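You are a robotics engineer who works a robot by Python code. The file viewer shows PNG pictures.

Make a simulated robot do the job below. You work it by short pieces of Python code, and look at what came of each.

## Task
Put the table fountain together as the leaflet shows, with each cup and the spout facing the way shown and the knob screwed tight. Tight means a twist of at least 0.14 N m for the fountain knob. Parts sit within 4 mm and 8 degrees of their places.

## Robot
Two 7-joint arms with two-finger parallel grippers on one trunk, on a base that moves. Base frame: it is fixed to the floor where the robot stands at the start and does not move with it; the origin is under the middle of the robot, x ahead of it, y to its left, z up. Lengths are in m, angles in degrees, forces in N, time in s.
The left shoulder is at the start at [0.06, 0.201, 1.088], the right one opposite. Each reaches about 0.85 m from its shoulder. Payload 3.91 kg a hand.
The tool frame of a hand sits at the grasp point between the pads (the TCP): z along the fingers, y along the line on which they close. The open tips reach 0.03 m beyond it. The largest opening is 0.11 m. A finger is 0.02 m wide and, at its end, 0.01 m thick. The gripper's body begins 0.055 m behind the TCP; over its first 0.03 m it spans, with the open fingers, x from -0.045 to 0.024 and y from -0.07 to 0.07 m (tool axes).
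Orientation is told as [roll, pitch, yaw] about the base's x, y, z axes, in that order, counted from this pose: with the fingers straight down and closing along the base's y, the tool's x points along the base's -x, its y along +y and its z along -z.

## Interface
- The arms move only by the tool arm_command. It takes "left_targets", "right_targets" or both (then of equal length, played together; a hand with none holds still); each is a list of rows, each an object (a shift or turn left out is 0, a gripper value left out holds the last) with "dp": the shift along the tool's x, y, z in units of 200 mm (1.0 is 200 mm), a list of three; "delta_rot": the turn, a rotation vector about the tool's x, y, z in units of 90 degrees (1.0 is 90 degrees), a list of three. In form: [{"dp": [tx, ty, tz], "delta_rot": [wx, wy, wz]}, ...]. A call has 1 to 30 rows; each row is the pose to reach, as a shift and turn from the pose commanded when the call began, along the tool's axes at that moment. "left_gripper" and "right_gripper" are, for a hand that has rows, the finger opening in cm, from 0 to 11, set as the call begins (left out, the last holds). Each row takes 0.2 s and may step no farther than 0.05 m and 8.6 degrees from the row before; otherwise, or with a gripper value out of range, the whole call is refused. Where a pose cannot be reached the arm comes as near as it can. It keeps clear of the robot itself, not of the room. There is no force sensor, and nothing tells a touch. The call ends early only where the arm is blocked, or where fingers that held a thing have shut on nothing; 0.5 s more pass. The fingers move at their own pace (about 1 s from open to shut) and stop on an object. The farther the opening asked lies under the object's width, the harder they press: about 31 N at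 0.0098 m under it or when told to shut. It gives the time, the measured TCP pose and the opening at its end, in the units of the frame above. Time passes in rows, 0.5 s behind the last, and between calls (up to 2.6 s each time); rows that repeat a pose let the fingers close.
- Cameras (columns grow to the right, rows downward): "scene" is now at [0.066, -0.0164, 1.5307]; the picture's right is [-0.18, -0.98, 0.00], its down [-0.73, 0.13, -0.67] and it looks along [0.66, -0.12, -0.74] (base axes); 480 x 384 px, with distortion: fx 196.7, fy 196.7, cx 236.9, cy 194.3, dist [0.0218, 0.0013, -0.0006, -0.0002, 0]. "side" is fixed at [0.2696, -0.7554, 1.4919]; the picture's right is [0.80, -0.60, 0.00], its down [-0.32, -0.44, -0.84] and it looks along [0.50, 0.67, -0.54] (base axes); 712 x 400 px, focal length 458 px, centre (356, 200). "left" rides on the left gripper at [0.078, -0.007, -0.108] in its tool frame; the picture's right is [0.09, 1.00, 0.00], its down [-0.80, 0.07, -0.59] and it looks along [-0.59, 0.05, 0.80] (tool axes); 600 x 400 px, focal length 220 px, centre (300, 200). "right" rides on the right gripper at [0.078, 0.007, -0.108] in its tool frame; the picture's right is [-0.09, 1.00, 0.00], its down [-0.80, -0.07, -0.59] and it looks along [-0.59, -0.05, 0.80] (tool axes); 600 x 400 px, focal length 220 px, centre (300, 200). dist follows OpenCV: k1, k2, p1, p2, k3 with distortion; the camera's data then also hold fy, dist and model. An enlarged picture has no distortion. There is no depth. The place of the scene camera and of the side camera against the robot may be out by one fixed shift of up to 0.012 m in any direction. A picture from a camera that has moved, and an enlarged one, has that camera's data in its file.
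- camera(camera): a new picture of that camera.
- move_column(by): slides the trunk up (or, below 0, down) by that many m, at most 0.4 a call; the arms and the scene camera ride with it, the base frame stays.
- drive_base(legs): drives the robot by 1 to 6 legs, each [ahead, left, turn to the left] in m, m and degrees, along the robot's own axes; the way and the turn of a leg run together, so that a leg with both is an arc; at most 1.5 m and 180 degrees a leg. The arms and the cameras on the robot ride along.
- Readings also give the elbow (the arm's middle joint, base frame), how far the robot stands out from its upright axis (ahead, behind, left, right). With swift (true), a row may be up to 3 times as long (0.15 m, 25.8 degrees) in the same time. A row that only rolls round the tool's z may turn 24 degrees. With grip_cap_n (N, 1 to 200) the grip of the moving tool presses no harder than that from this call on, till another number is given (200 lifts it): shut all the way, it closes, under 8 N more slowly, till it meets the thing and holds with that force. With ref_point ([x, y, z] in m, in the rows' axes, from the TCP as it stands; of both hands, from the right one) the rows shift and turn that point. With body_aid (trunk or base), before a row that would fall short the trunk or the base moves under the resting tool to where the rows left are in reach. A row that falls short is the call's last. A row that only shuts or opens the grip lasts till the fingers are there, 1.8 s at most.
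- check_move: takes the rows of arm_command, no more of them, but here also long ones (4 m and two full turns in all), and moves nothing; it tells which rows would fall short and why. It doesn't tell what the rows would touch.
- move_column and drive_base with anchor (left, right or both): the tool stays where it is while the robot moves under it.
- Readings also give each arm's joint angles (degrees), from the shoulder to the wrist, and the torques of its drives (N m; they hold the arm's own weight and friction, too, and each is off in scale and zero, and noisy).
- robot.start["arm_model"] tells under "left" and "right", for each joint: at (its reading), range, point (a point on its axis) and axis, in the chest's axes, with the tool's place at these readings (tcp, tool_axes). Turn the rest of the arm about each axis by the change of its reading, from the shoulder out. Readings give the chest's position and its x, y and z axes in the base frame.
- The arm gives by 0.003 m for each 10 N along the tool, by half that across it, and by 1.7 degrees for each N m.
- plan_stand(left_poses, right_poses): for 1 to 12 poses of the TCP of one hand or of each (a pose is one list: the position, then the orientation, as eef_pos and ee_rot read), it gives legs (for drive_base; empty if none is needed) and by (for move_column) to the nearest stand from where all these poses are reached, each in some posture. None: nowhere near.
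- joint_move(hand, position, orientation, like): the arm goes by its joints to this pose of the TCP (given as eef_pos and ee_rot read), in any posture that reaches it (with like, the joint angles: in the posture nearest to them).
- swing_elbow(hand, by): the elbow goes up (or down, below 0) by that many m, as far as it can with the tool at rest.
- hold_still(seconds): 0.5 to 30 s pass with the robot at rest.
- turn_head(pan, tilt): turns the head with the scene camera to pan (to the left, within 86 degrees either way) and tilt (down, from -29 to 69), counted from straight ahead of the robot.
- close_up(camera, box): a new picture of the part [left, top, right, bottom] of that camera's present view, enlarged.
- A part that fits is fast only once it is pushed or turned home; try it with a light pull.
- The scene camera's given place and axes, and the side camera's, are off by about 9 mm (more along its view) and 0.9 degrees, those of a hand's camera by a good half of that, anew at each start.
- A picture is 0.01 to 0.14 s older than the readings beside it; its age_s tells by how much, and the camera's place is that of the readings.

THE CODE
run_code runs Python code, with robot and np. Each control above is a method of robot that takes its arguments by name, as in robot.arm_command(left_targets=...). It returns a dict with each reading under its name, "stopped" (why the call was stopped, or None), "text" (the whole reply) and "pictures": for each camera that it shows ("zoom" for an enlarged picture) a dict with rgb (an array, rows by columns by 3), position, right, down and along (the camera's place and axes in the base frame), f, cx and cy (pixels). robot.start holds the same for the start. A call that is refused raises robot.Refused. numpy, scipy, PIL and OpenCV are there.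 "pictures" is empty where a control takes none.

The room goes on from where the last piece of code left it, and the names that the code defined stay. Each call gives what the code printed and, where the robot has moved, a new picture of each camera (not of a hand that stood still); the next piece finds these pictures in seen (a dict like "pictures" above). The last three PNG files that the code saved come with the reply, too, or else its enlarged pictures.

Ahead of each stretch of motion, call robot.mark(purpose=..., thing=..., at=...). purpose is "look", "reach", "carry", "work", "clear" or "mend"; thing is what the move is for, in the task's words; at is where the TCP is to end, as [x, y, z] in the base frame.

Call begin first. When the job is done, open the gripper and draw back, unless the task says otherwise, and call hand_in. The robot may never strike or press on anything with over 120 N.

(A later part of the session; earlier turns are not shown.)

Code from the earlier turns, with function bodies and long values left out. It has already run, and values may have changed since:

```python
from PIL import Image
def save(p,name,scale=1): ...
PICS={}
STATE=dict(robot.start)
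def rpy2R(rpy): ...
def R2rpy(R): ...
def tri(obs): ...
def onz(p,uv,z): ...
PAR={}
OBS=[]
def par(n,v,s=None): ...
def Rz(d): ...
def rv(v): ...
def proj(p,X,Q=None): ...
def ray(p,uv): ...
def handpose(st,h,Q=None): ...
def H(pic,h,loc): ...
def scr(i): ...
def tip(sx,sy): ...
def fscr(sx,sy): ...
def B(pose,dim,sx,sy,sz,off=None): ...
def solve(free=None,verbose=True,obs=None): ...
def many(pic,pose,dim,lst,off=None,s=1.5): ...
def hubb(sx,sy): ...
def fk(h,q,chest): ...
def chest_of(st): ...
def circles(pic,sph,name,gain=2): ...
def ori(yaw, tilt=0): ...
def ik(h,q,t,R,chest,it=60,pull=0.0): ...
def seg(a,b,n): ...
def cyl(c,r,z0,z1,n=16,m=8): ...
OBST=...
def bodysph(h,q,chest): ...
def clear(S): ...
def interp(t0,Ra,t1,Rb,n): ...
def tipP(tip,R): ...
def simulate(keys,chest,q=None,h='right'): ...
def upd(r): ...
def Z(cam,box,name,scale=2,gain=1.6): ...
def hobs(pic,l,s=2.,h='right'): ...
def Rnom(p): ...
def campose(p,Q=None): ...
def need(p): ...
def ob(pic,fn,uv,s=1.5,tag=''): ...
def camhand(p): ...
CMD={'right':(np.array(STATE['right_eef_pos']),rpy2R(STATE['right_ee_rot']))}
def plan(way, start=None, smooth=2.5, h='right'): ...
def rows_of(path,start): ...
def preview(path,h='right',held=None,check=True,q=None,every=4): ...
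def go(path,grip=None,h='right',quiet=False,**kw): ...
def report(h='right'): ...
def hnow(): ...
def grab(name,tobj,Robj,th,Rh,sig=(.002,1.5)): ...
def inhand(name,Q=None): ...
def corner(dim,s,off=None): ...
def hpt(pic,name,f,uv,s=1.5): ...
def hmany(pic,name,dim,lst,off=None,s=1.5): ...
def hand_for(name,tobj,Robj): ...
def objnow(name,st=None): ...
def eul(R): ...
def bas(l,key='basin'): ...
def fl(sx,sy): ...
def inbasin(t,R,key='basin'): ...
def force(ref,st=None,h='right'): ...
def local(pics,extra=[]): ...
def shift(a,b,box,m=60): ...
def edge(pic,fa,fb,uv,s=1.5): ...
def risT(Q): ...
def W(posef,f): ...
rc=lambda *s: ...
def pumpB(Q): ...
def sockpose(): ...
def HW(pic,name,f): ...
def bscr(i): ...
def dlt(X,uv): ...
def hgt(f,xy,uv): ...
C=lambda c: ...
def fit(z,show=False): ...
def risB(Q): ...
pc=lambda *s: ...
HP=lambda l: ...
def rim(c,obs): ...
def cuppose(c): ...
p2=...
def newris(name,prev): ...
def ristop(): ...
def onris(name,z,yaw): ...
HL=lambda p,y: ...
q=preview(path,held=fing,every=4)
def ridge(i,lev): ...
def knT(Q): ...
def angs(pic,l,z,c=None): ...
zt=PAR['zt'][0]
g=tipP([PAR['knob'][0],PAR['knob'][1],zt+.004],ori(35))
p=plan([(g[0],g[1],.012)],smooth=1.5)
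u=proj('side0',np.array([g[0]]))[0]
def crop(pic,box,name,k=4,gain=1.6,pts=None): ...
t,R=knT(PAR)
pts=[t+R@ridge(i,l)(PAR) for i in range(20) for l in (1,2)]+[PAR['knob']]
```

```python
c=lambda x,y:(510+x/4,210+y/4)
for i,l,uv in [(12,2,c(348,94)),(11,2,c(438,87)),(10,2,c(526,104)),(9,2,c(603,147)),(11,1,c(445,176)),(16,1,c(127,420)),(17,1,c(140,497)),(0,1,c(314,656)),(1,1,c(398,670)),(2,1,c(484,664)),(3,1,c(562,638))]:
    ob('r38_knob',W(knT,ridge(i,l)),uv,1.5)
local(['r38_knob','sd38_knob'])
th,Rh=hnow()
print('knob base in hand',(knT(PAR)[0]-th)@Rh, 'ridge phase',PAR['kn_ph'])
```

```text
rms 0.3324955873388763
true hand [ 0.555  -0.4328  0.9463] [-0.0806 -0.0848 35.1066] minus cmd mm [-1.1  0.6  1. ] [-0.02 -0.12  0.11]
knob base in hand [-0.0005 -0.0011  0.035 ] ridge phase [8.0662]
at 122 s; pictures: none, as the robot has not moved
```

```python
r=go([CMD['right']],grip=0)
print(r['text'])
Z('right',[150,80,450,330],'r39_knob')
Z('side',[305,308,465,398],'sd39_knob')
```

```text
t 122.5 pos [0.5551, -0.4331, 0.946] [0.0, 0.0, 35.1] err mm [-1.   0.3  0.7] deg [-0.  -0.   0.1] gap 0.0265
  q [66.9, 24.4, -38.8, 87.6, 22.9, 54.6, -110.0] tq [-0.87, -14.15, -1.8, -4.78, 0.04, -0.02, 0.06] elbow [0.4897, -0.1868, 1.3343] chest z 1.0878
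clock: 122.5
left_eef_pos: [0.2316, 0.6437, 1.1406]
left_ee_rot: [0.0, 0.1, 35.8]
left_finger_gap: 0.1101
left_joint angles: [16.2, 5.7, 0.1, 89.0, -19.5, 80.1, -13.6]
left_joint torques: [-2.83, -8.58, 1.94, -5.97, 0.03, -0.07, 0.01]
left_elbow: [0.0305, 0.4131, 1.3992]
right_eef_pos: [0.5551, -0.4331, 0.946]
right_ee_rot: [0.0, 0.0, 35.1]
right_finger_gap: 0.0265
right_joint angles: [66.9, 24.4, -38.8, 87.6, 22.9, 54.6, -110.0]
right_joint torques: [-0.87, -14.15, -1.8, -4.78, 0.04, -0.02, 0.06]
right_elbow: [0.4897, -0.1868, 1.3343]
right joints allow a turn about the tool's z of: [310.0, -70.0]
trunk travel left (down, up): [-0.532, 0.058]
robot x, y, heading: [0.1473, 0.0928, 35.9]
stands out: [0.437, 0.287, 0.467, 0.722]
chest position: [0.1454, 0.0928, 1.0878]
chest axes: [[0.8114, 0.5845, -0.0007], [-0.5845, 0.8114, 0.0005], [0.0008, 0.0, 1.0]]
head pan, tilt: [-54.0, 48.0]
at 123 s; pictures: scene, right, side, r39_knob.png, sd39_knob.png
```

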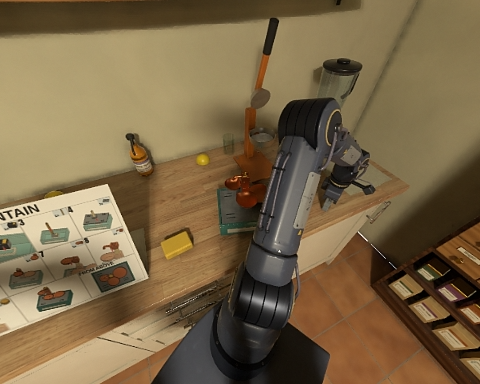

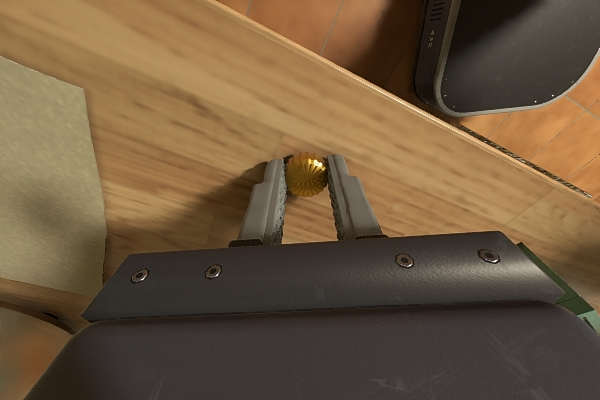

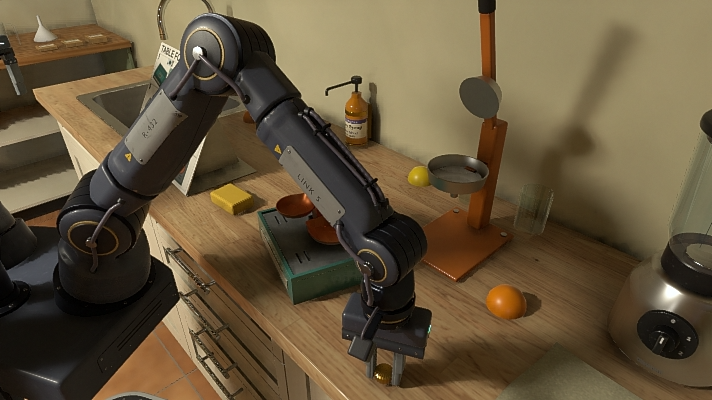

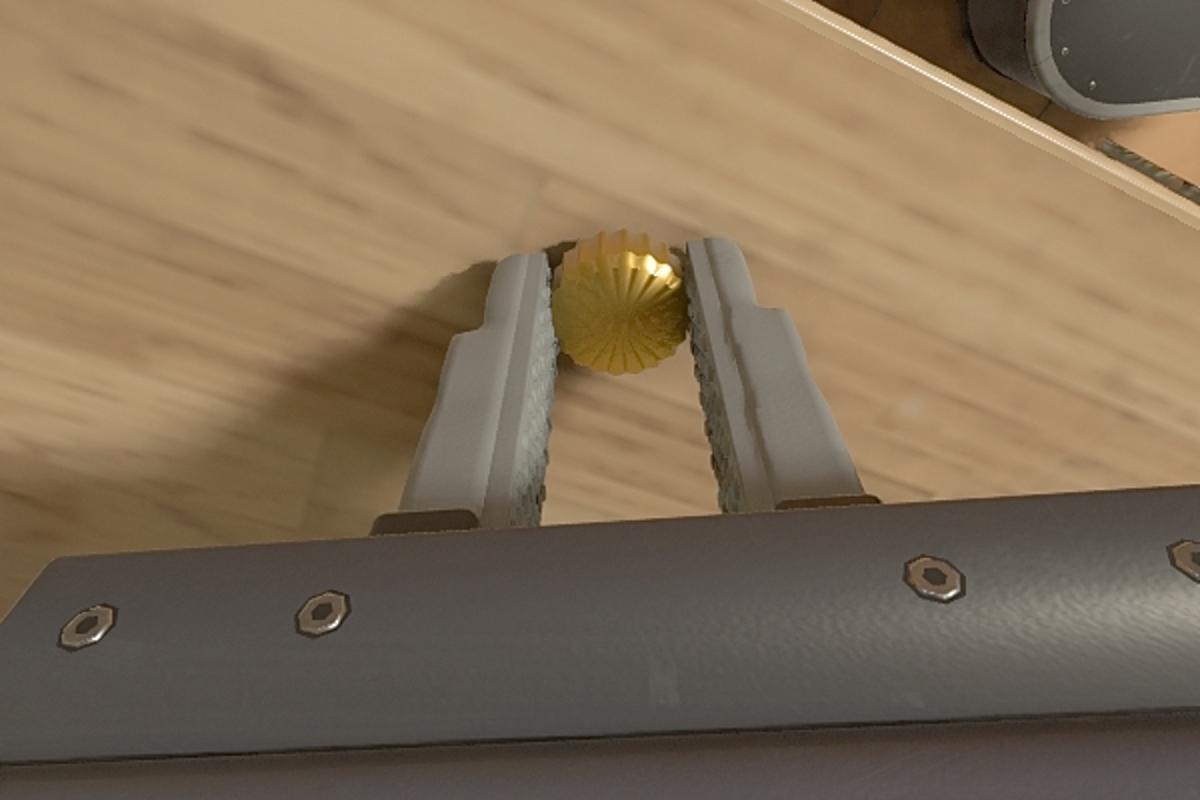

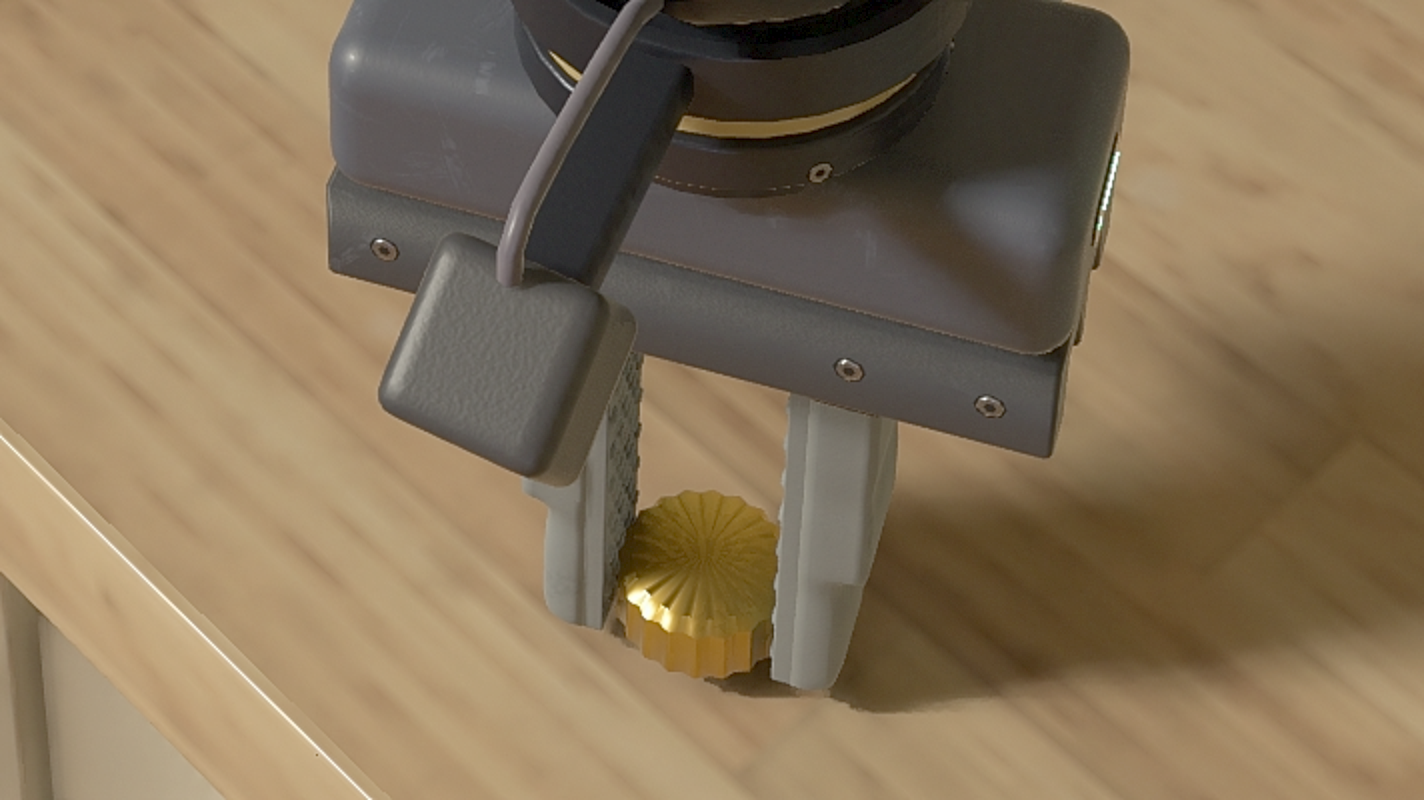

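```python
hobs('sd39_knob',[(scr(2),(384,249.5)),(scr(-1),(849,370)),(scr(-2),(990,406))],1.5)
local(['sd39_knob'])
th,Rh=hnow()
tk=knT(PAR)[0].copy(); l=(tk-th)@Rh; l[1]=0; tk=th+Rh@l
grab('g_knob',tk,knT(PAR)[1],th,Rh,(.001,1.5))
need(PICS['r39_knob'])
t,R=objnow('g_knob');pts=[t+R@ridge(i,l)(PAR) for i in range(20) for l in (1,2)]+[t+R[:,2]*.018]
crop('r39_knob',(510,210,730,400),'c1',4,pts=pts);crop('sd39_knob',(600,470,830,700),'c2',4,pts=pts)
print(PAR['g_knob'])
st=ristop()[0]+ristop()[1][:,2]*.013;print('stud top',st)
hov=np.array([st[0],st[1],st[2]+.005+.0352])
t0=CMD['right'][0]
way=[(t0+[0,0,.05],ori(42),.03),(np.array([.585,-.335,1.13]),ori(90),.04),(hov+[-.004,-.015,.022],ori(152),.04),(hov,ori(160),.012)]
p=plan(way);held=np.array([[0,0,.026,.016]])
q=preview(p,held)
p2=[(hov-[0,0,.015],ori(y)) for y in np.arange(160,-161,-10)]
preview(p2,None,check=False,q=q)
print(OBST)
```

```text
rms 0.29470975627461715
true hand [ 0.5555 -0.4325  0.9466] [-0.0061  0.0336 35.0942] minus cmd mm [-0.6  0.9  1.3] [-0.02  0.02  0.09]
[-0.     -0.      0.0353  0.      0.      0.    ]
stud top [ 0.6504 -0.1263  1.1062]
Traceback (most recent call last):
  File "code84", line 15, in <module>
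    q=preview(p,held)
  File "code23", line 59, in preview
    q=np.array(STATE[h+'_joint angles'] if q is None else q);ch=chest_of(STATE);best={}
                     ~^~~~~~~~~~~~~~~~
numpy._core._exceptions._UFuncNoLoopError: ufunc 'add' did not contain a loop with signature matching types (dtype('float64'), dtype('<U13')) -> None
at 123 s; pictures: c1.png, c2.png
```

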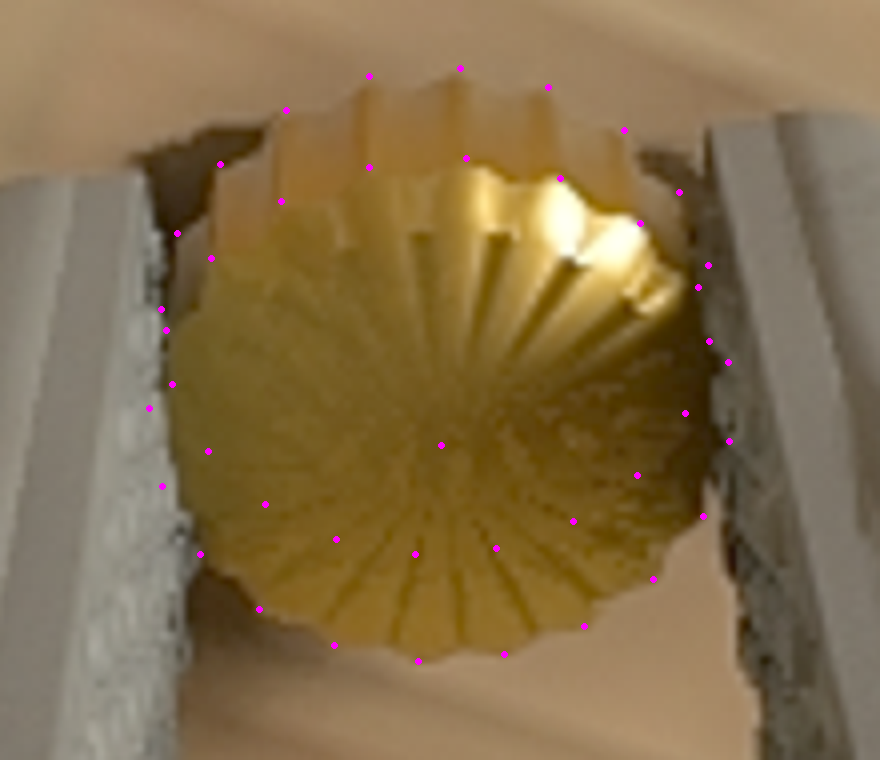

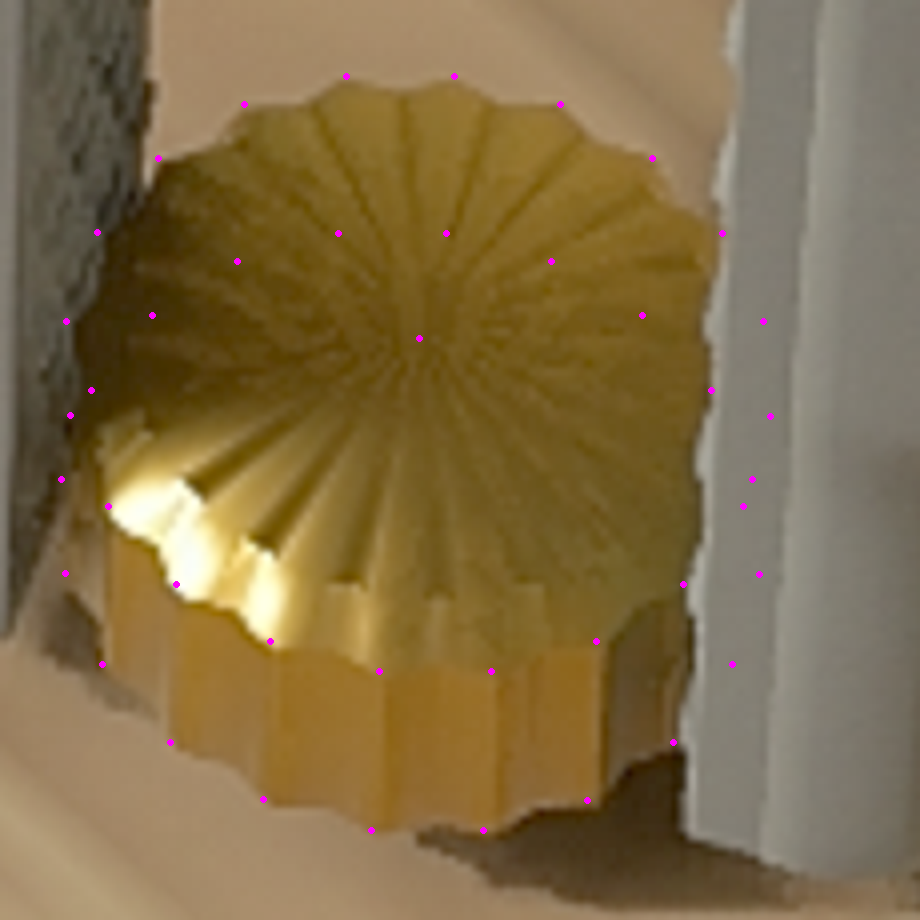

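```python
PAR['g_knob'][0]=-.0002
q=preview(p,held=held)
p2=[(hov-[0,0,.015],ori(y)) for y in np.arange(160,-161,-10)]
preview(p2,check=False,q=q)
print(OBST)
```

```text
[ 0.6538, -0.0609,  0.9713],
       [ 0.657 , -0.0455,  0.9713],
       [ 0.6602, -0.0301,  0.9713],
       [ 0.6301, -0.2486,  0.9713],
       [ 0.6333, -0.2332,  0.9713],
       [ 0.6366, -0.2178,  0.9713],
       [ 0.6398, -0.2024,  0.9713],
       [ 0.643 , -0.1871,  0.9713],
       [ 0.6462, -0.1717,  0.9713],
       [ 0.6495, -0.1563,  0.9713],
       [ 0.6527, -0.1409,  0.9713],
       [ 0.6559, -0.1255,  0.9713],
       [ 0.6591, -0.1102,  0.9713],
       [ 0.6624, -0.0948,  0.9713],
       [ 0.6656, -0.0794,  0.9713],
       [ 0.6688, -0.064 ,  0.9713],
       [ 0.6721, -0.0486,  0.9713],
       [ 0.6753, -0.0333,  0.9713],
       [ 0.6451, -0.2517,  0.9713],
       [ 0.6484, -0.2363,  0.9713],
       [ 0.6516, -0.221 ,  0.9713],
       [ 0.6548, -0.2056,  0.9713],
       [ 0.658 , -0.1902,  0.9713],
       [ 0.6613, -0.1748,  0.9713],
       [ 0.6645, -0.1595,  0.9713],
       [ 0.6677, -0.1441,  0.9713],
       [ 0.671 , -0.1287,  0.9713],
       [ 0.6742, -0.1133,  0.9713],
       [ 0.6774, -0.0979,  0.9713],
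       [ 0.6806, -0.0826,  0.9713],
       [ 0.6839, -0.0672,  0.9713],
       [ 0.6871, -0.0518,  0.9713],
       [ 0.6903, -0.0364,  0.9713],
       [ 0.6602, -0.2549,  0.9713],
       [ 0.6634, -0.2395,  0.9713],
       [ 0.6666, -0.2241,  0.9713],
       [ 0.6699, -0.2087,  0.9713],
       [ 0.6731, -0.1934,  0.9713],
       [ 0.6763, -0.178 ,  0.9713],
       [ 0.6795, -0.1626,  0.9713],
       [ 0.6828, -0.1472,  0.9713],
       [ 0.686 , -0.1318,  0.9713],
       [ 0.6892, -0.1165,  0.9713],
       [ 0.6924, -0.1011,  0.9713],
       [ 0.6957, -0.0857,  0.9713],
       [ 0.6989, -0.0703,  0.9713],
       [ 0.7021, -0.055 ,  0.9713],
       [ 0.7053, -0.0396,  0.9713],
       [ 0.6752, -0.258 ,  0.9713],
       [ 0.6784, -0.2427,  0.9713],
       [ 0.6817, -0.2273,  0.9713],
       [ 0.6849, -0.2119,  0.9713],
       [ 0.6881, -0.1965,  0.9713],
       [ 0.6913, -0.1811,  0.9713],
       [ 0.6946, -0.1658,  0.9713],
       [ 0.6978, -0.1504,  0.9713],
       [ 0.701 , -0.135 ,  0.9713],
       [ 0.7042, -0.1196,  0.9713],
       [ 0.7075, -0.1042,  0.9713],
       [ 0.7107, -0.0889,  0.9713],
       [ 0.7139, -0.0735,  0.9713],
       [ 0.7172, -0.0581,  0.9713],
       [ 0.7204, -0.0427,  0.9713],
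       [ 0.6902, -0.2612,  0.9713],
       [ 0.6935, -0.2458,  0.9713],
       [ 0.6967, -0.2304,  0.9713],
       [ 0.6999, -0.2151,  0.9713],
       [ 0.7031, -0.1997,  0.9713],
       [ 0.7064, -0.1843,  0.9713],
       [ 0.7096, -0.1689,  0.9713],
       [ 0.7128, -0.1535,  0.9713],
       [ 0.7161, -0.1382,  0.9713],
       [ 0.7193, -0.1228,  0.9713],
       [ 0.7225, -0.1074,  0.9713],
       [ 0.7257, -0.092 ,  0.9713],
       [ 0.729 , -0.0766,  0.9713],
       [ 0.7322, -0.0613,  0.9713],
       [ 0.7354, -0.0459,  0.9713]]), 'cups': array([[ 0.6859, -0.0868,  1.0453],
       [ 0.6859, -0.0868,  1.0533],
       [ 0.6859, -0.0868,  1.0613],
       [ 0.6837, -0.0761,  1.0453],
       [ 0.6837, -0.0761,  1.0533],
       [ 0.6837, -0.0761,  1.0613],
       [ 0.6777, -0.067 ,  1.0453],
       [ 0.6777, -0.067 ,  1.0533],
       [ 0.6777, -0.067 ,  1.0613],
       [ 0.6686, -0.061 ,  1.0453],
       [ 0.6686, -0.061 ,  1.0533],
       [ 0.6686, -0.061 ,  1.0613],
       [ 0.6579, -0.0588,  1.0453],
       [ 0.6579, -0.0588,  1.0533],
       [ 0.6579, -0.0588,  1.0613],
       [ 0.6471, -0.061 ,  1.0453],
       [ 0.6471, -0.061 ,  1.0533],
       [ 0.6471, -0.061 ,  1.0613],
       [ 0.6381, -0.067 ,  1.0453],
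       [ 0.6381, -0.067 ,  1.0533],
       [ 0.6381, -0.067 ,  1.0613],
       [ 0.632 , -0.0761,  1.0453],
       [ 0.632 , -0.0761,  1.0533],
       [ 0.632 , -0.0761,  1.0613],
       [ 0.6299, -0.0868,  1.0453],
       [ 0.6299, -0.0868,  1.0533],
       [ 0.6299, -0.0868,  1.0613],
       [ 0.632 , -0.0975,  1.0453],
       [ 0.632 , -0.0975,  1.0533],
       [ 0.632 , -0.0975,  1.0613],
       [ 0.6381, -0.1066,  1.0453],
       [ 0.6381, -0.1066,  1.0533],
       [ 0.6381, -0.1066,  1.0613],
       [ 0.6471, -0.1127,  1.0453],
       [ 0.6471, -0.1127,  1.0533],
       [ 0.6471, -0.1127,  1.0613],
       [ 0.6579, -0.1148,  1.0453],
       [ 0.6579, -0.1148,  1.0533],
       [ 0.6579, -0.1148,  1.0613],
       [ 0.6686, -0.1127,  1.0453],
       [ 0.6686, -0.1127,  1.0533],
       [ 0.6686, -0.1127,  1.0613],
       [ 0.6777, -0.1066,  1.0453],
       [ 0.6777, -0.1066,  1.0533],
       [ 0.6777, -0.1066,  1.0613],
       [ 0.6837, -0.0975,  1.0453],
       [ 0.6837, -0.0975,  1.0533],
       [ 0.6837, -0.0975,  1.0613],
       [ 0.6375, -0.1169,  1.0163],
       [ 0.6375, -0.1169,  1.0238],
       [ 0.6375, -0.1169,  1.0313],
       [ 0.6347, -0.1031,  1.0163],
       [ 0.6347, -0.1031,  1.0238],
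       [ 0.6347, -0.1031,  1.0313],
       [ 0.6269, -0.0914,  1.0163],
       [ 0.6269, -0.0914,  1.0238],
       [ 0.6269, -0.0914,  1.0313],
       [ 0.6153, -0.0836,  1.0163],
       [ 0.6153, -0.0836,  1.0238],
       [ 0.6153, -0.0836,  1.0313],
       [ 0.6015, -0.0809,  1.0163],
       [ 0.6015, -0.0809,  1.0238],
       [ 0.6015, -0.0809,  1.0313],
       [ 0.5877, -0.0836,  1.0163],
       [ 0.5877, -0.0836,  1.0238],
       [ 0.5877, -0.0836,  1.0313],
       [ 0.576 , -0.0914,  1.0163],
       [ 0.576 , -0.0914,  1.0238],
       [ 0.576 , -0.0914,  1.0313],
       [ 0.5682, -0.1031,  1.0163],
       [ 0.5682, -0.1031,  1.0238],
       [ 0.5682, -0.1031,  1.0313],
       [ 0.5655, -0.1169,  1.0163],
       [ 0.5655, -0.1169,  1.0238],
       [ 0.5655, -0.1169,  1.0313],
       [ 0.5682, -0.1307,  1.0163],
       [ 0.5682, -0.1307,  1.0238],
       [ 0.5682, -0.1307,  1.0313],
       [ 0.576 , -0.1423,  1.0163],
       [ 0.576 , -0.1423,  1.0238],
       [ 0.576 , -0.1423,  1.0313],
       [ 0.5877, -0.1502,  1.0163],
       [ 0.5877, -0.1502,  1.0238],
       [ 0.5877, -0.1502,  1.0313],
       [ 0.6015, -0.1529,  1.0163],
       [ 0.6015, -0.1529,  1.0238],
       [ 0.6015, -0.1529,  1.0313],
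       [ 0.6153, -0.1502,  1.0163],
       [ 0.6153, -0.1502,  1.0238],
       [ 0.6153, -0.1502,  1.0313],
       [ 0.6269, -0.1423,  1.0163],
       [ 0.6269, -0.1423,  1.0238],
       [ 0.6269, -0.1423,  1.0313],
       [ 0.6347, -0.1307,  1.0163],
       [ 0.6347, -0.1307,  1.0238],
       [ 0.6347, -0.1307,  1.0313],
       [ 0.6817, -0.1827,  0.9863],
       [ 0.6817, -0.1827,  0.9938],
       [ 0.6817, -0.1827,  1.0013],
       [ 0.6784, -0.1659,  0.9863],
       [ 0.6784, -0.1659,  0.9938],
       [ 0.6784, -0.1659,  1.0013],
       [ 0.6688, -0.1516,  0.9863],
       [ 0.6688, -0.1516,  0.9938],
       [ 0.6688, -0.1516,  1.0013],
       [ 0.6546, -0.1421,  0.9863],
       [ 0.6546, -0.1421,  0.9938],
       [ 0.6546, -0.1421,  1.0013],
       [ 0.6377, -0.1387,  0.9863],
       [ 0.6377, -0.1387,  0.9938],
       [ 0.6377, -0.1387,  1.0013],
       [ 0.6209, -0.1421,  0.9863],
       [ 0.6209, -0.1421,  0.9938],
       [ 0.6209, -0.1421,  1.0013],
       [ 0.6066, -0.1516,  0.9863],
       [ 0.6066, -0.1516,  0.9938],
       [ 0.6066, -0.1516,  1.0013],
       [ 0.5971, -0.1659,  0.9863],
       [ 0.5971, -0.1659,  0.9938],
       [ 0.5971, -0.1659,  1.0013],
       [ 0.5937, -0.1827,  0.9863],
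       [ 0.5937, -0.1827,  0.9938],
       [ 0.5937, -0.1827,  1.0013],
       [ 0.5971, -0.1996,  0.9863],
       [ 0.5971, -0.1996,  0.9938],
       [ 0.5971, -0.1996,  1.0013],
       [ 0.6066, -0.2139,  0.9863],
       [ 0.6066, -0.2139,  0.9938],
       [ 0.6066, -0.2139,  1.0013],
       [ 0.6209, -0.2234,  0.9863],
       [ 0.6209, -0.2234,  0.9938],
       [ 0.6209, -0.2234,  1.0013],
       [ 0.6377, -0.2267,  0.9863],
       [ 0.6377, -0.2267,  0.9938],
       [ 0.6377, -0.2267,  1.0013],
       [ 0.6546, -0.2234,  0.9863],
       [ 0.6546, -0.2234,  0.9938],
       [ 0.6546, -0.2234,  1.0013],
       [ 0.6688, -0.2139,  0.9863],
       [ 0.6688, -0.2139,  0.9938],
       [ 0.6688, -0.2139,  1.0013],
       [ 0.6784, -0.1996,  0.9863],
       [ 0.6784, -0.1996,  0.9938],
       [ 0.6784, -0.1996,  1.0013]])}
at 123 s; pictures: scene, side
```

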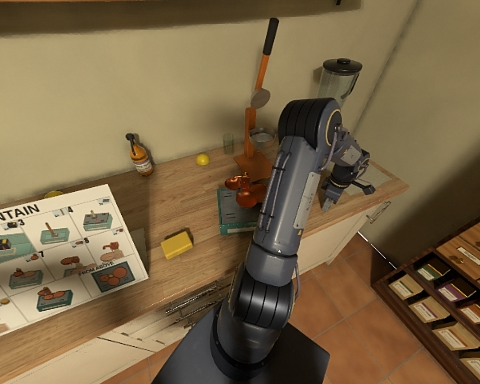

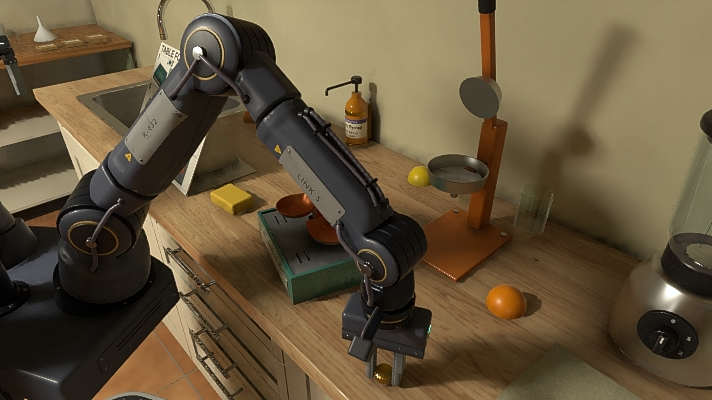

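```python
q=preview(p,held=held,every=2)
preview(p2,check=False,q=q)
for k,v in OBST.items(): print(k,v.min(0),v.max(0))
```

```text
0 [ 0.556 -0.433  0.951] [  66   24  -39   87   22   55 -110] e0.000
2 [ 0.558 -0.428  0.993] [  65   19  -39   86   18   60 -114] e0.000
4 [ 0.565 -0.402  1.038] [  59   11  -38   87   10   64 -120] e0.000
6 [ 0.575 -0.371  1.081] [  54    4  -35   88    2   69 -126] e0.000
8 [ 0.584 -0.337  1.121] [  49   -2  -31   87   -5   75 -132] e0.000
10 [ 0.598 -0.293  1.138] [  44   -6  -25   89  -10   77 -137] e0.000
12 [ 0.613 -0.246  1.148] [  39   -8  -19   92  -13   79 -141] e0.000
14 [ 0.629 -0.198  1.157] [  34   -9  -14   93  -15   81 -146] e0.000
16 [ 0.643 -0.153  1.164] [  30   -8   -9   92  -17   82 -152] e0.000
18 [ 0.649 -0.131  1.154] [  28   -6   -8   94  -17   81 -156] e0.000
20 [ 0.65  -0.126  1.146] [  28   -6   -8   95  -17   79 -158] e0.000
21 rows; clearances {'riser': (-0.002, 20), 'cups': (0.045, 20)}
every row is in reach
0 [ 0.65  -0.126  1.131] [  28   -5   -8   97  -17   77 -158] e0.000
4 [ 0.65  -0.126  1.131] [  30   -5   -6   97  -17   76 -118] e0.000
8 [ 0.65  -0.126  1.131] [ 32  -5  -4  97 -17  76 -79] e0.000
12 [ 0.65  -0.126  1.131] [ 35  -5  -2  97 -17  76 -39] e0.000
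16 [ 0.65  -0.126  1.131] [ 37  -5   0  97 -16  76   1] e0.000
20 [ 0.65  -0.126  1.131] [ 39  -5   2  97 -16  76  41] e0.000
24 [ 0.65  -0.126  1.131] [ 41  -5   4  97 -16  76  80] e0.000
28 [ 0.65  -0.126  1.131] [ 43  -5   6  97 -16  76 120] e0.000
32 [ 0.65  -0.126  1.131] [ 46  -5   8  97 -15  76 160] e0.000
33 rows; clearances {'riser': (0.067, 0)}
leaflet [0.4743 0.2311 0.915 ] [0.675  0.6301 1.1766]
bottle [0.89  0.189 0.91 ] [1.036 0.261 1.11 ]
press [ 0.7914 -0.3364  0.91  ] [ 0.97   -0.2164  1.5   ]
wall [ 1.025 -0.35   0.92 ] [1.1  0.47 1.5 ]
orange [ 0.7605 -0.4936  0.92  ] [ 0.8325 -0.4216  0.98  ]
lemon [ 0.968 -0.074  0.92 ] [ 1.032 -0.01   0.95 ]
blender [ 0.847 -0.76   0.92 ] [ 1.047 -0.56   1.35 ]
riser [ 0.6492 -0.1264  0.9532] [ 0.6492 -0.1264  1.1062]
basin [ 0.5248 -0.2612  0.9713] [ 0.7354 -0.0112  0.9713]
cups [ 0.5655 -0.2267  0.9863] [ 0.6859 -0.0588  1.0613]
at 123 s; pictures: scene, side
```

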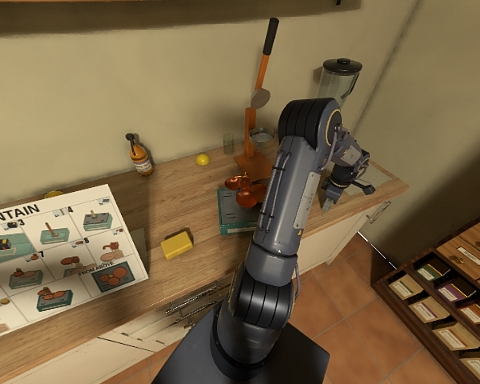

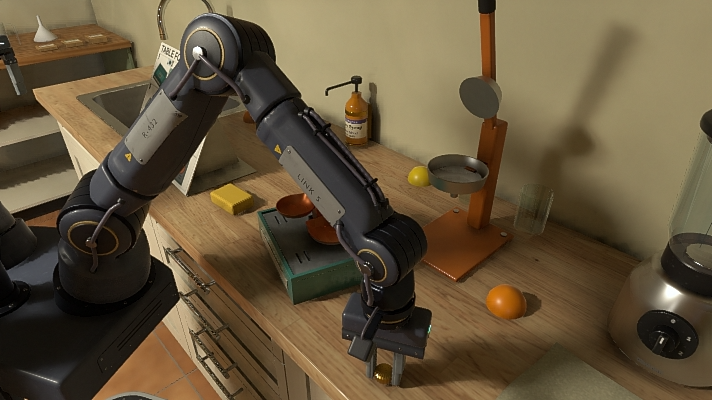

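```python
robot.mark(purpose='carry',thing='fountain knob',at=[float(v) for v in hov-[0,0,.005]])
way[-1]=(hov+[0,0,.001],ori(160),.010)
p=plan(way)
r=go(p)
REF=dict(STATE)
print(STATE["right joints allow a turn about the tool's z of"])
Z('right',[200,90,410,230],'r40_knob')
Z('side',[245,95,395,205],'sd40_knob')
Z('scene',[205,135,285,199],'sc40_knob')
```

```text
t 127.0 pos [0.6495, -0.1258, 1.147] [0.0, 0.3, 160.1] err mm [-0.9  0.5 -0.4] deg [-0.1  -0.28  0.1 ] gap 0.0265
  q [27.9, -6.9, -7.4, 95.7, -17.7, 79.4, -158.2] tq [-1.42, -7.69, 2.0, -5.75, -0.14, -0.13, 0.0] elbow [0.339, -0.1383, 1.4069] chest z 1.0873
[330.0, -10.0]
at 127 s; pictures: scene, right, side, r40_knob.png, sd40_knob.png, sc40_knob.png
```

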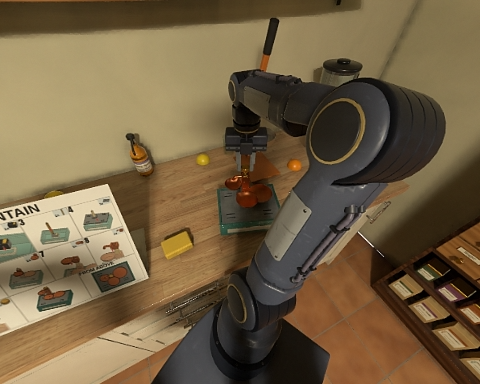

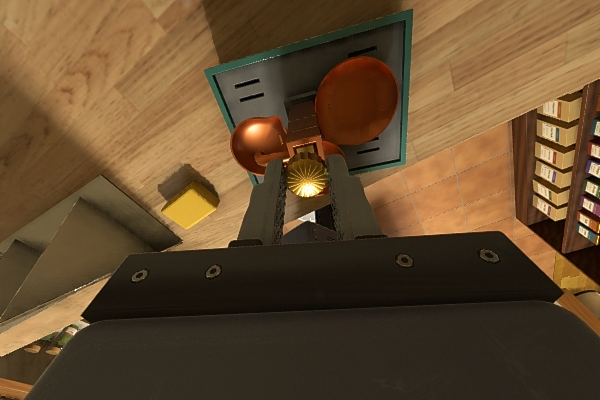

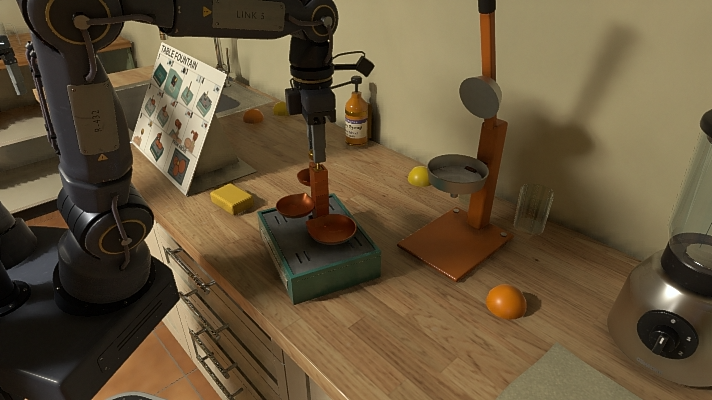

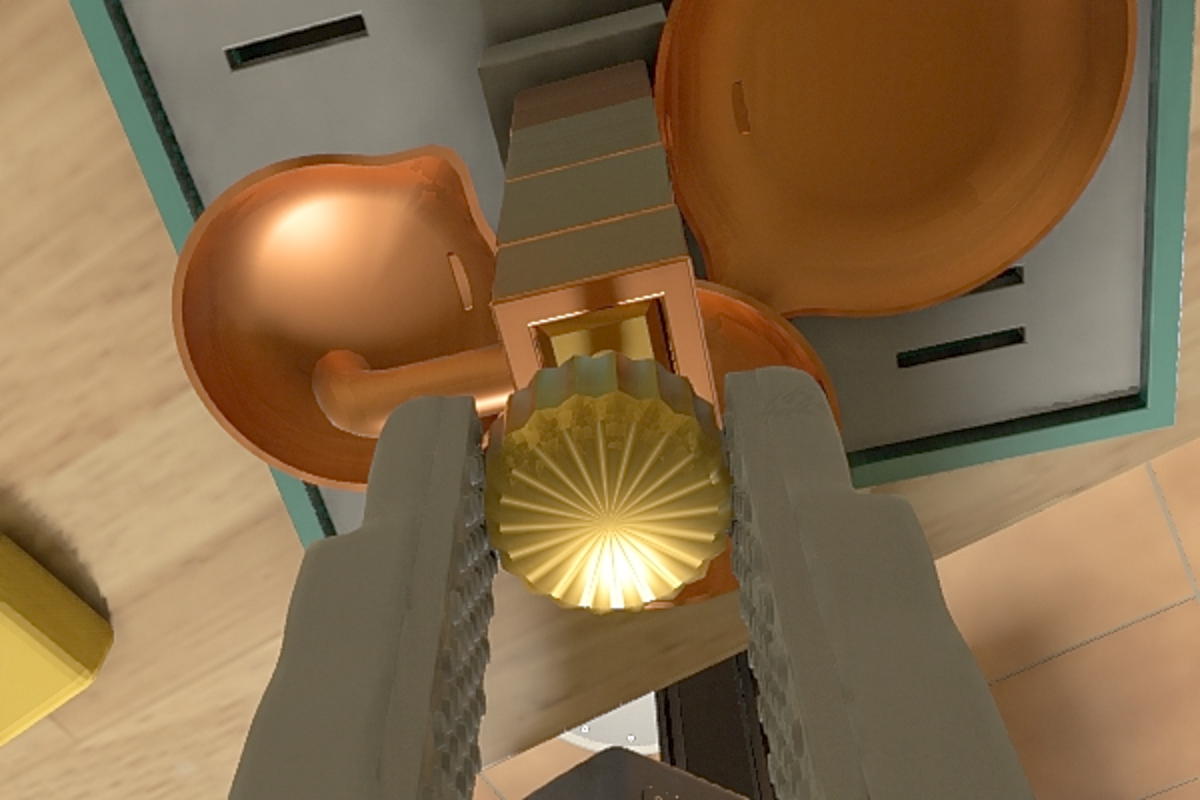

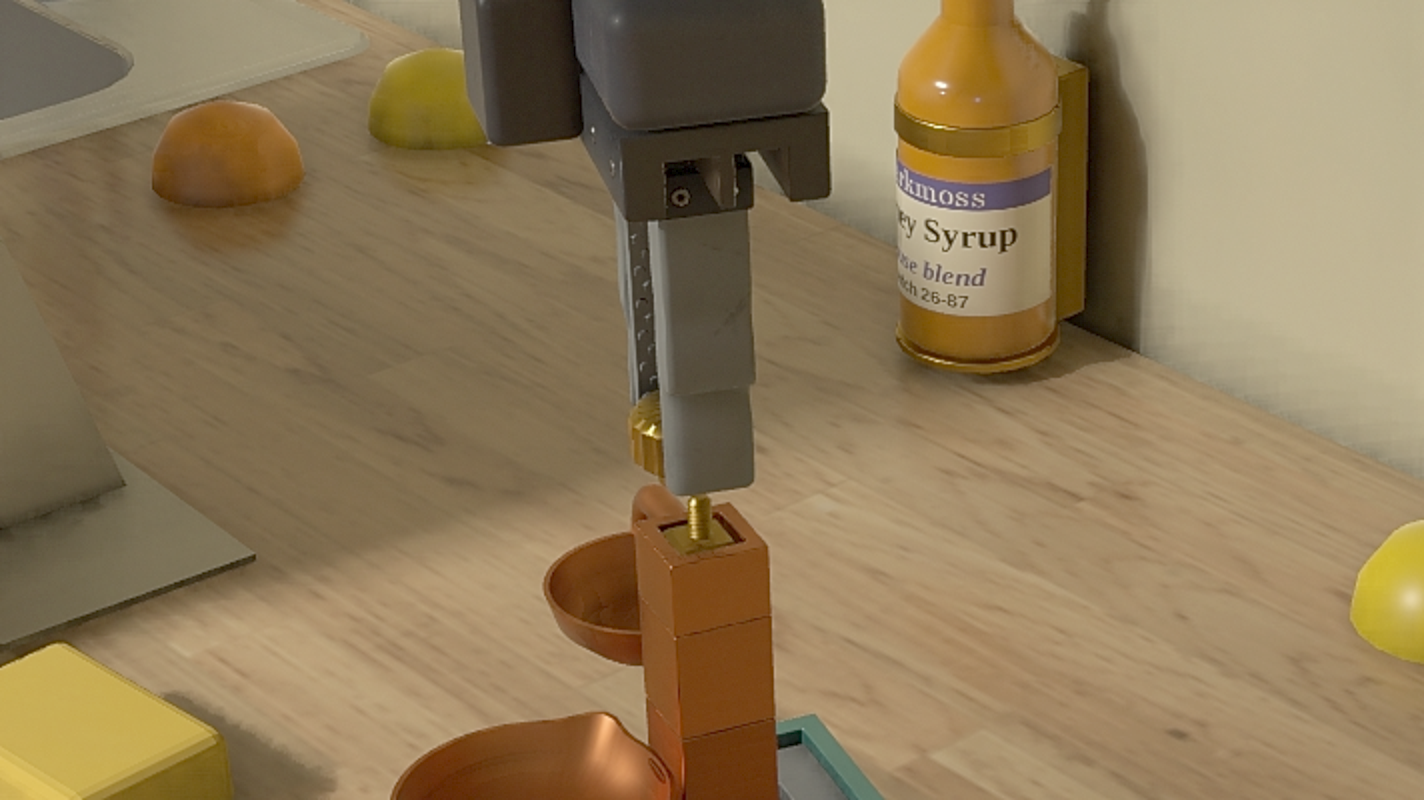

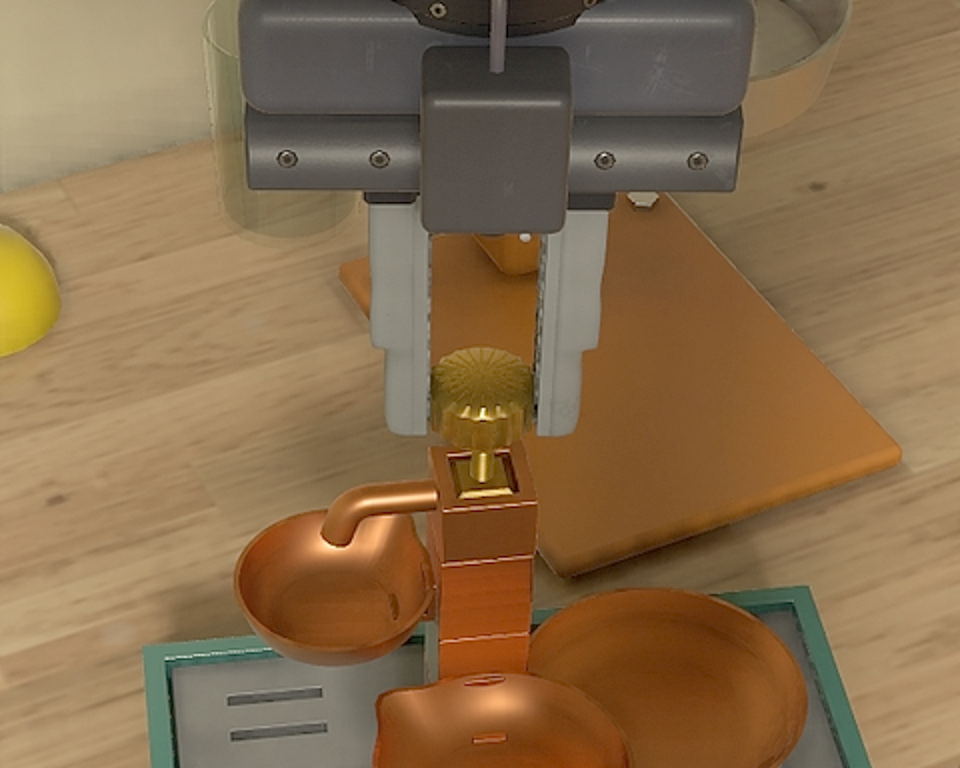

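```python
Z('side',[258,120,378,187],'sd40b')
for n in ['r40_knob','sd40_knob','sc40_knob','sd40b']: need(PICS[n])
for s in (-2,-1,1,2): print(s,proj('sc40_knob',np.array([H('sc40_knob','right',bscr(s))(PAR)])))
for sx in (-1,1):
  for sy in (-1,1): print('tip',sx,sy,[proj(n,np.array([H(n,'right',tip(sx,sy))(PAR)])).round(1) for n in ['sc40_knob','sd40b']])
t,R=objnow('g_knob');pts=[t+R@ridge(i,l)(PAR) for i in range(20) for l in (1,2)]+[t+R[:,2]*.018,t,st,ristop()[0]]
crop('sd40b',(600,230,840,440),'c2',4,pts=pts);crop('sc40_knob',(370,330,600,540),'c1',4,pts=pts)
print([k for k in PAR if not k.startswith(('h_','n_'))])
```

```text
-2 [[285.8362 163.8709]]
-1 [[378.2191 164.5159]]
1 [[603.1539 166.0864]]
2 [[695.918  166.7341]]
tip -1 -1 [array([[424.2, 438.3]]), array([[623.3, 414.3]])]
tip -1 1 [array([[534.1, 439.3]]), array([[664.1, 498.1]])]
tip 1 -1 [array([[424.6, 389.2]]), array([[748.2, 396.8]])]
tip 1 1 [array([[532.3, 390.1]]), array([[792.3, 479.6]])]
['cam_scene', 'cam_side', 'cam_left', 'cam_right', 'zt', 'scr', 'tip', 'fscr', 'basin', 'basin_d', 'frame_o', 'frame_d', 'pump', 'pump_d', 'sock_o', 'sock_d', 'frame_i', 'basin_i', 'cupL', 'cupM', 'cupS', 'spout', 'cupL_d', 'cupM_d', 'cupS_d', 'spout_d', 'hole_d', 'plate', 'plate_d', 'hub_o', 'hub_d', 'phole_d', 'cam_scene1', 'g_pump', 'floor', 'riserT', 'ris_d', 'stud', 'knob', 'wood1', 'pumpB', 'g_ris', 'risB', 'g_pl', 'g_pl2', 'g_L', 'risB2', 'risB3', 'g_M', 'risB4', 'g_S', 'risB5', 'g_P', 'kn_d', 'kn_ph', 'g_knob']
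at 127 s; pictures: sd40b.png, c2.png, c1.png
```

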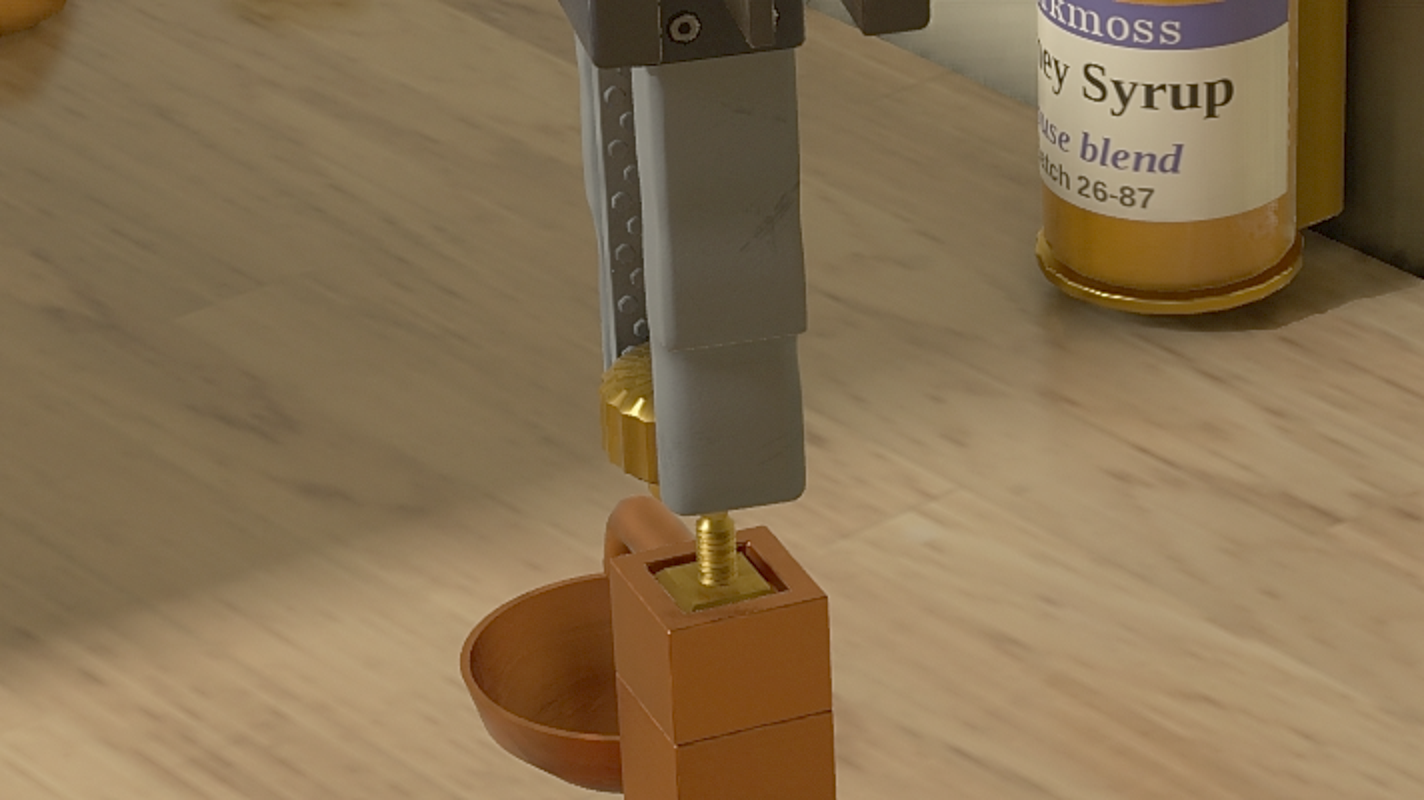

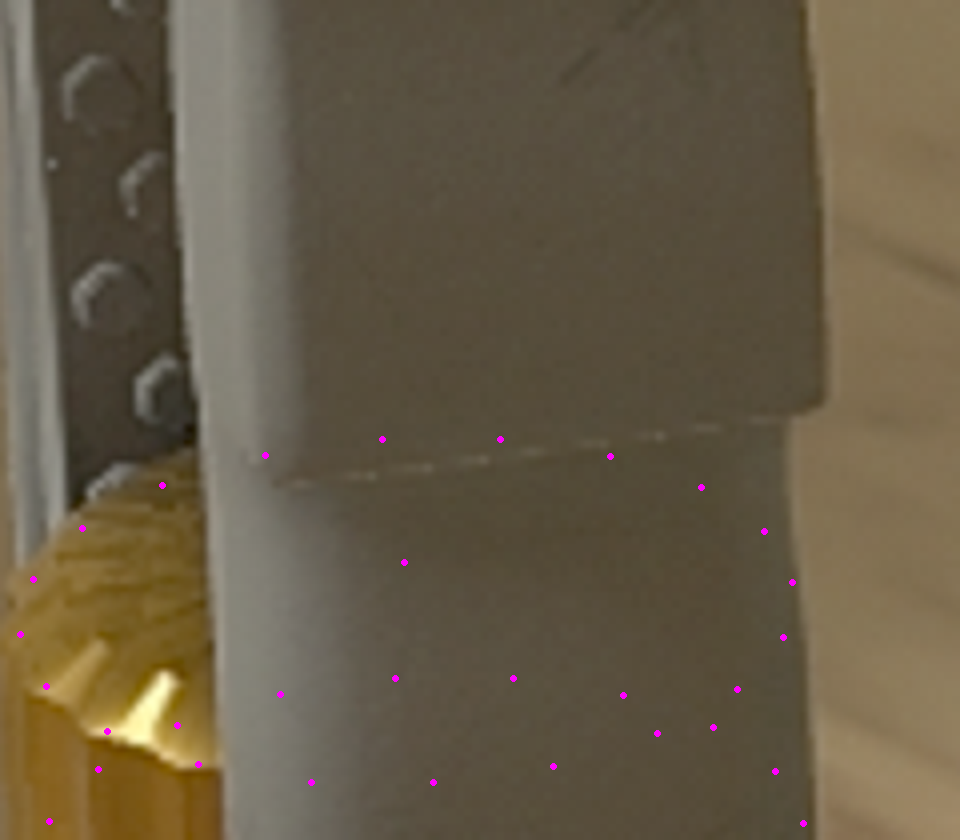

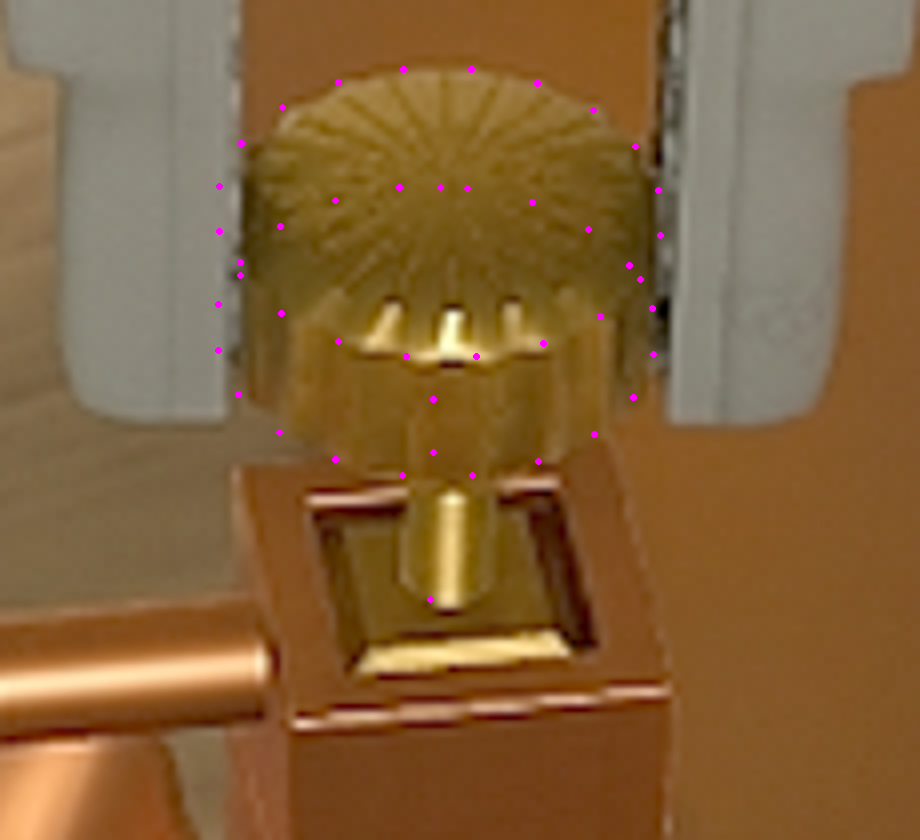

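```python
crop('sd40b',(590,370,850,650),'c2',4,pts=pts)
crop('r40_knob',(460,230,760,630),'c1',3,pts=pts)
for n in ['sd40b','r40_knob']:
    print(np.c_[np.arange(20),proj(n,np.array([t+R@ridge(i,1)(PAR) for i in range(20)])),proj(n,np.array([t+R@ridge(i,2)(PAR) for i in range(20)]))].round())
print(PAR['spout_d'],PAR['ris_d'])
```

```text
[[  0. 608. 375. 612. 435.]
 [  1. 605. 389. 609. 449.]
 [  2. 612. 402. 616. 462.]
 [  3. 627. 413. 631. 474.]
 [  4. 650. 421. 654. 482.]
 [  5. 678. 426. 681. 487.]
 [  6. 708. 426. 712. 487.]
 [  7. 738. 422. 742. 482.]
 [  8. 764. 413. 768. 474.]
 [  9. 784. 402. 787. 463.]
 [ 10. 796. 389. 799. 450.]
 [ 11. 798. 376. 801. 436.]
 [ 12. 791. 363. 794. 423.]
 [ 13. 775. 352. 778. 412.]
 [ 14. 753. 344. 756. 404.]
 [ 15. 725. 340. 728. 400.]
 [ 16. 696. 340. 699. 400.]
 [ 17. 666. 344. 670. 404.]
 [ 18. 641. 351. 644. 411.]
 [ 19. 621. 362. 625. 422.]]
[[  0. 560. 607. 561. 560.]
 [  1. 598. 614. 596. 567.]
 [  2. 636. 612. 633. 564.]
 [  3. 672. 599. 667. 552.]
 [  4. 702. 578. 696. 531.]
 [  5. 725. 550. 717. 504.]
 [  6. 737. 517. 728. 472.]
 [  7. 736. 481. 727. 438.]
 [  8. 722. 448. 714. 405.]
 [  9. 697. 419. 689. 378.]
 [ 10. 661. 399. 656. 359.]
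 [ 11. 619. 391. 616. 350.]
 [ 12. 576. 394. 576. 354.]
 [ 13. 537. 410. 539. 369.]
 [ 14. 505. 435. 509. 393.]
 [ 15. 485. 467. 490. 424.]
 [ 16. 478. 502. 483. 458.]
 [ 17. 483. 536. 488. 491.]
 [ 18. 500. 567. 504. 521.]
 [ 19. 527. 591. 529. 544.]]
[0.0127 0.0191] [0.008  0.1576]
at 127 s; pictures: c2.png, c1.png
```

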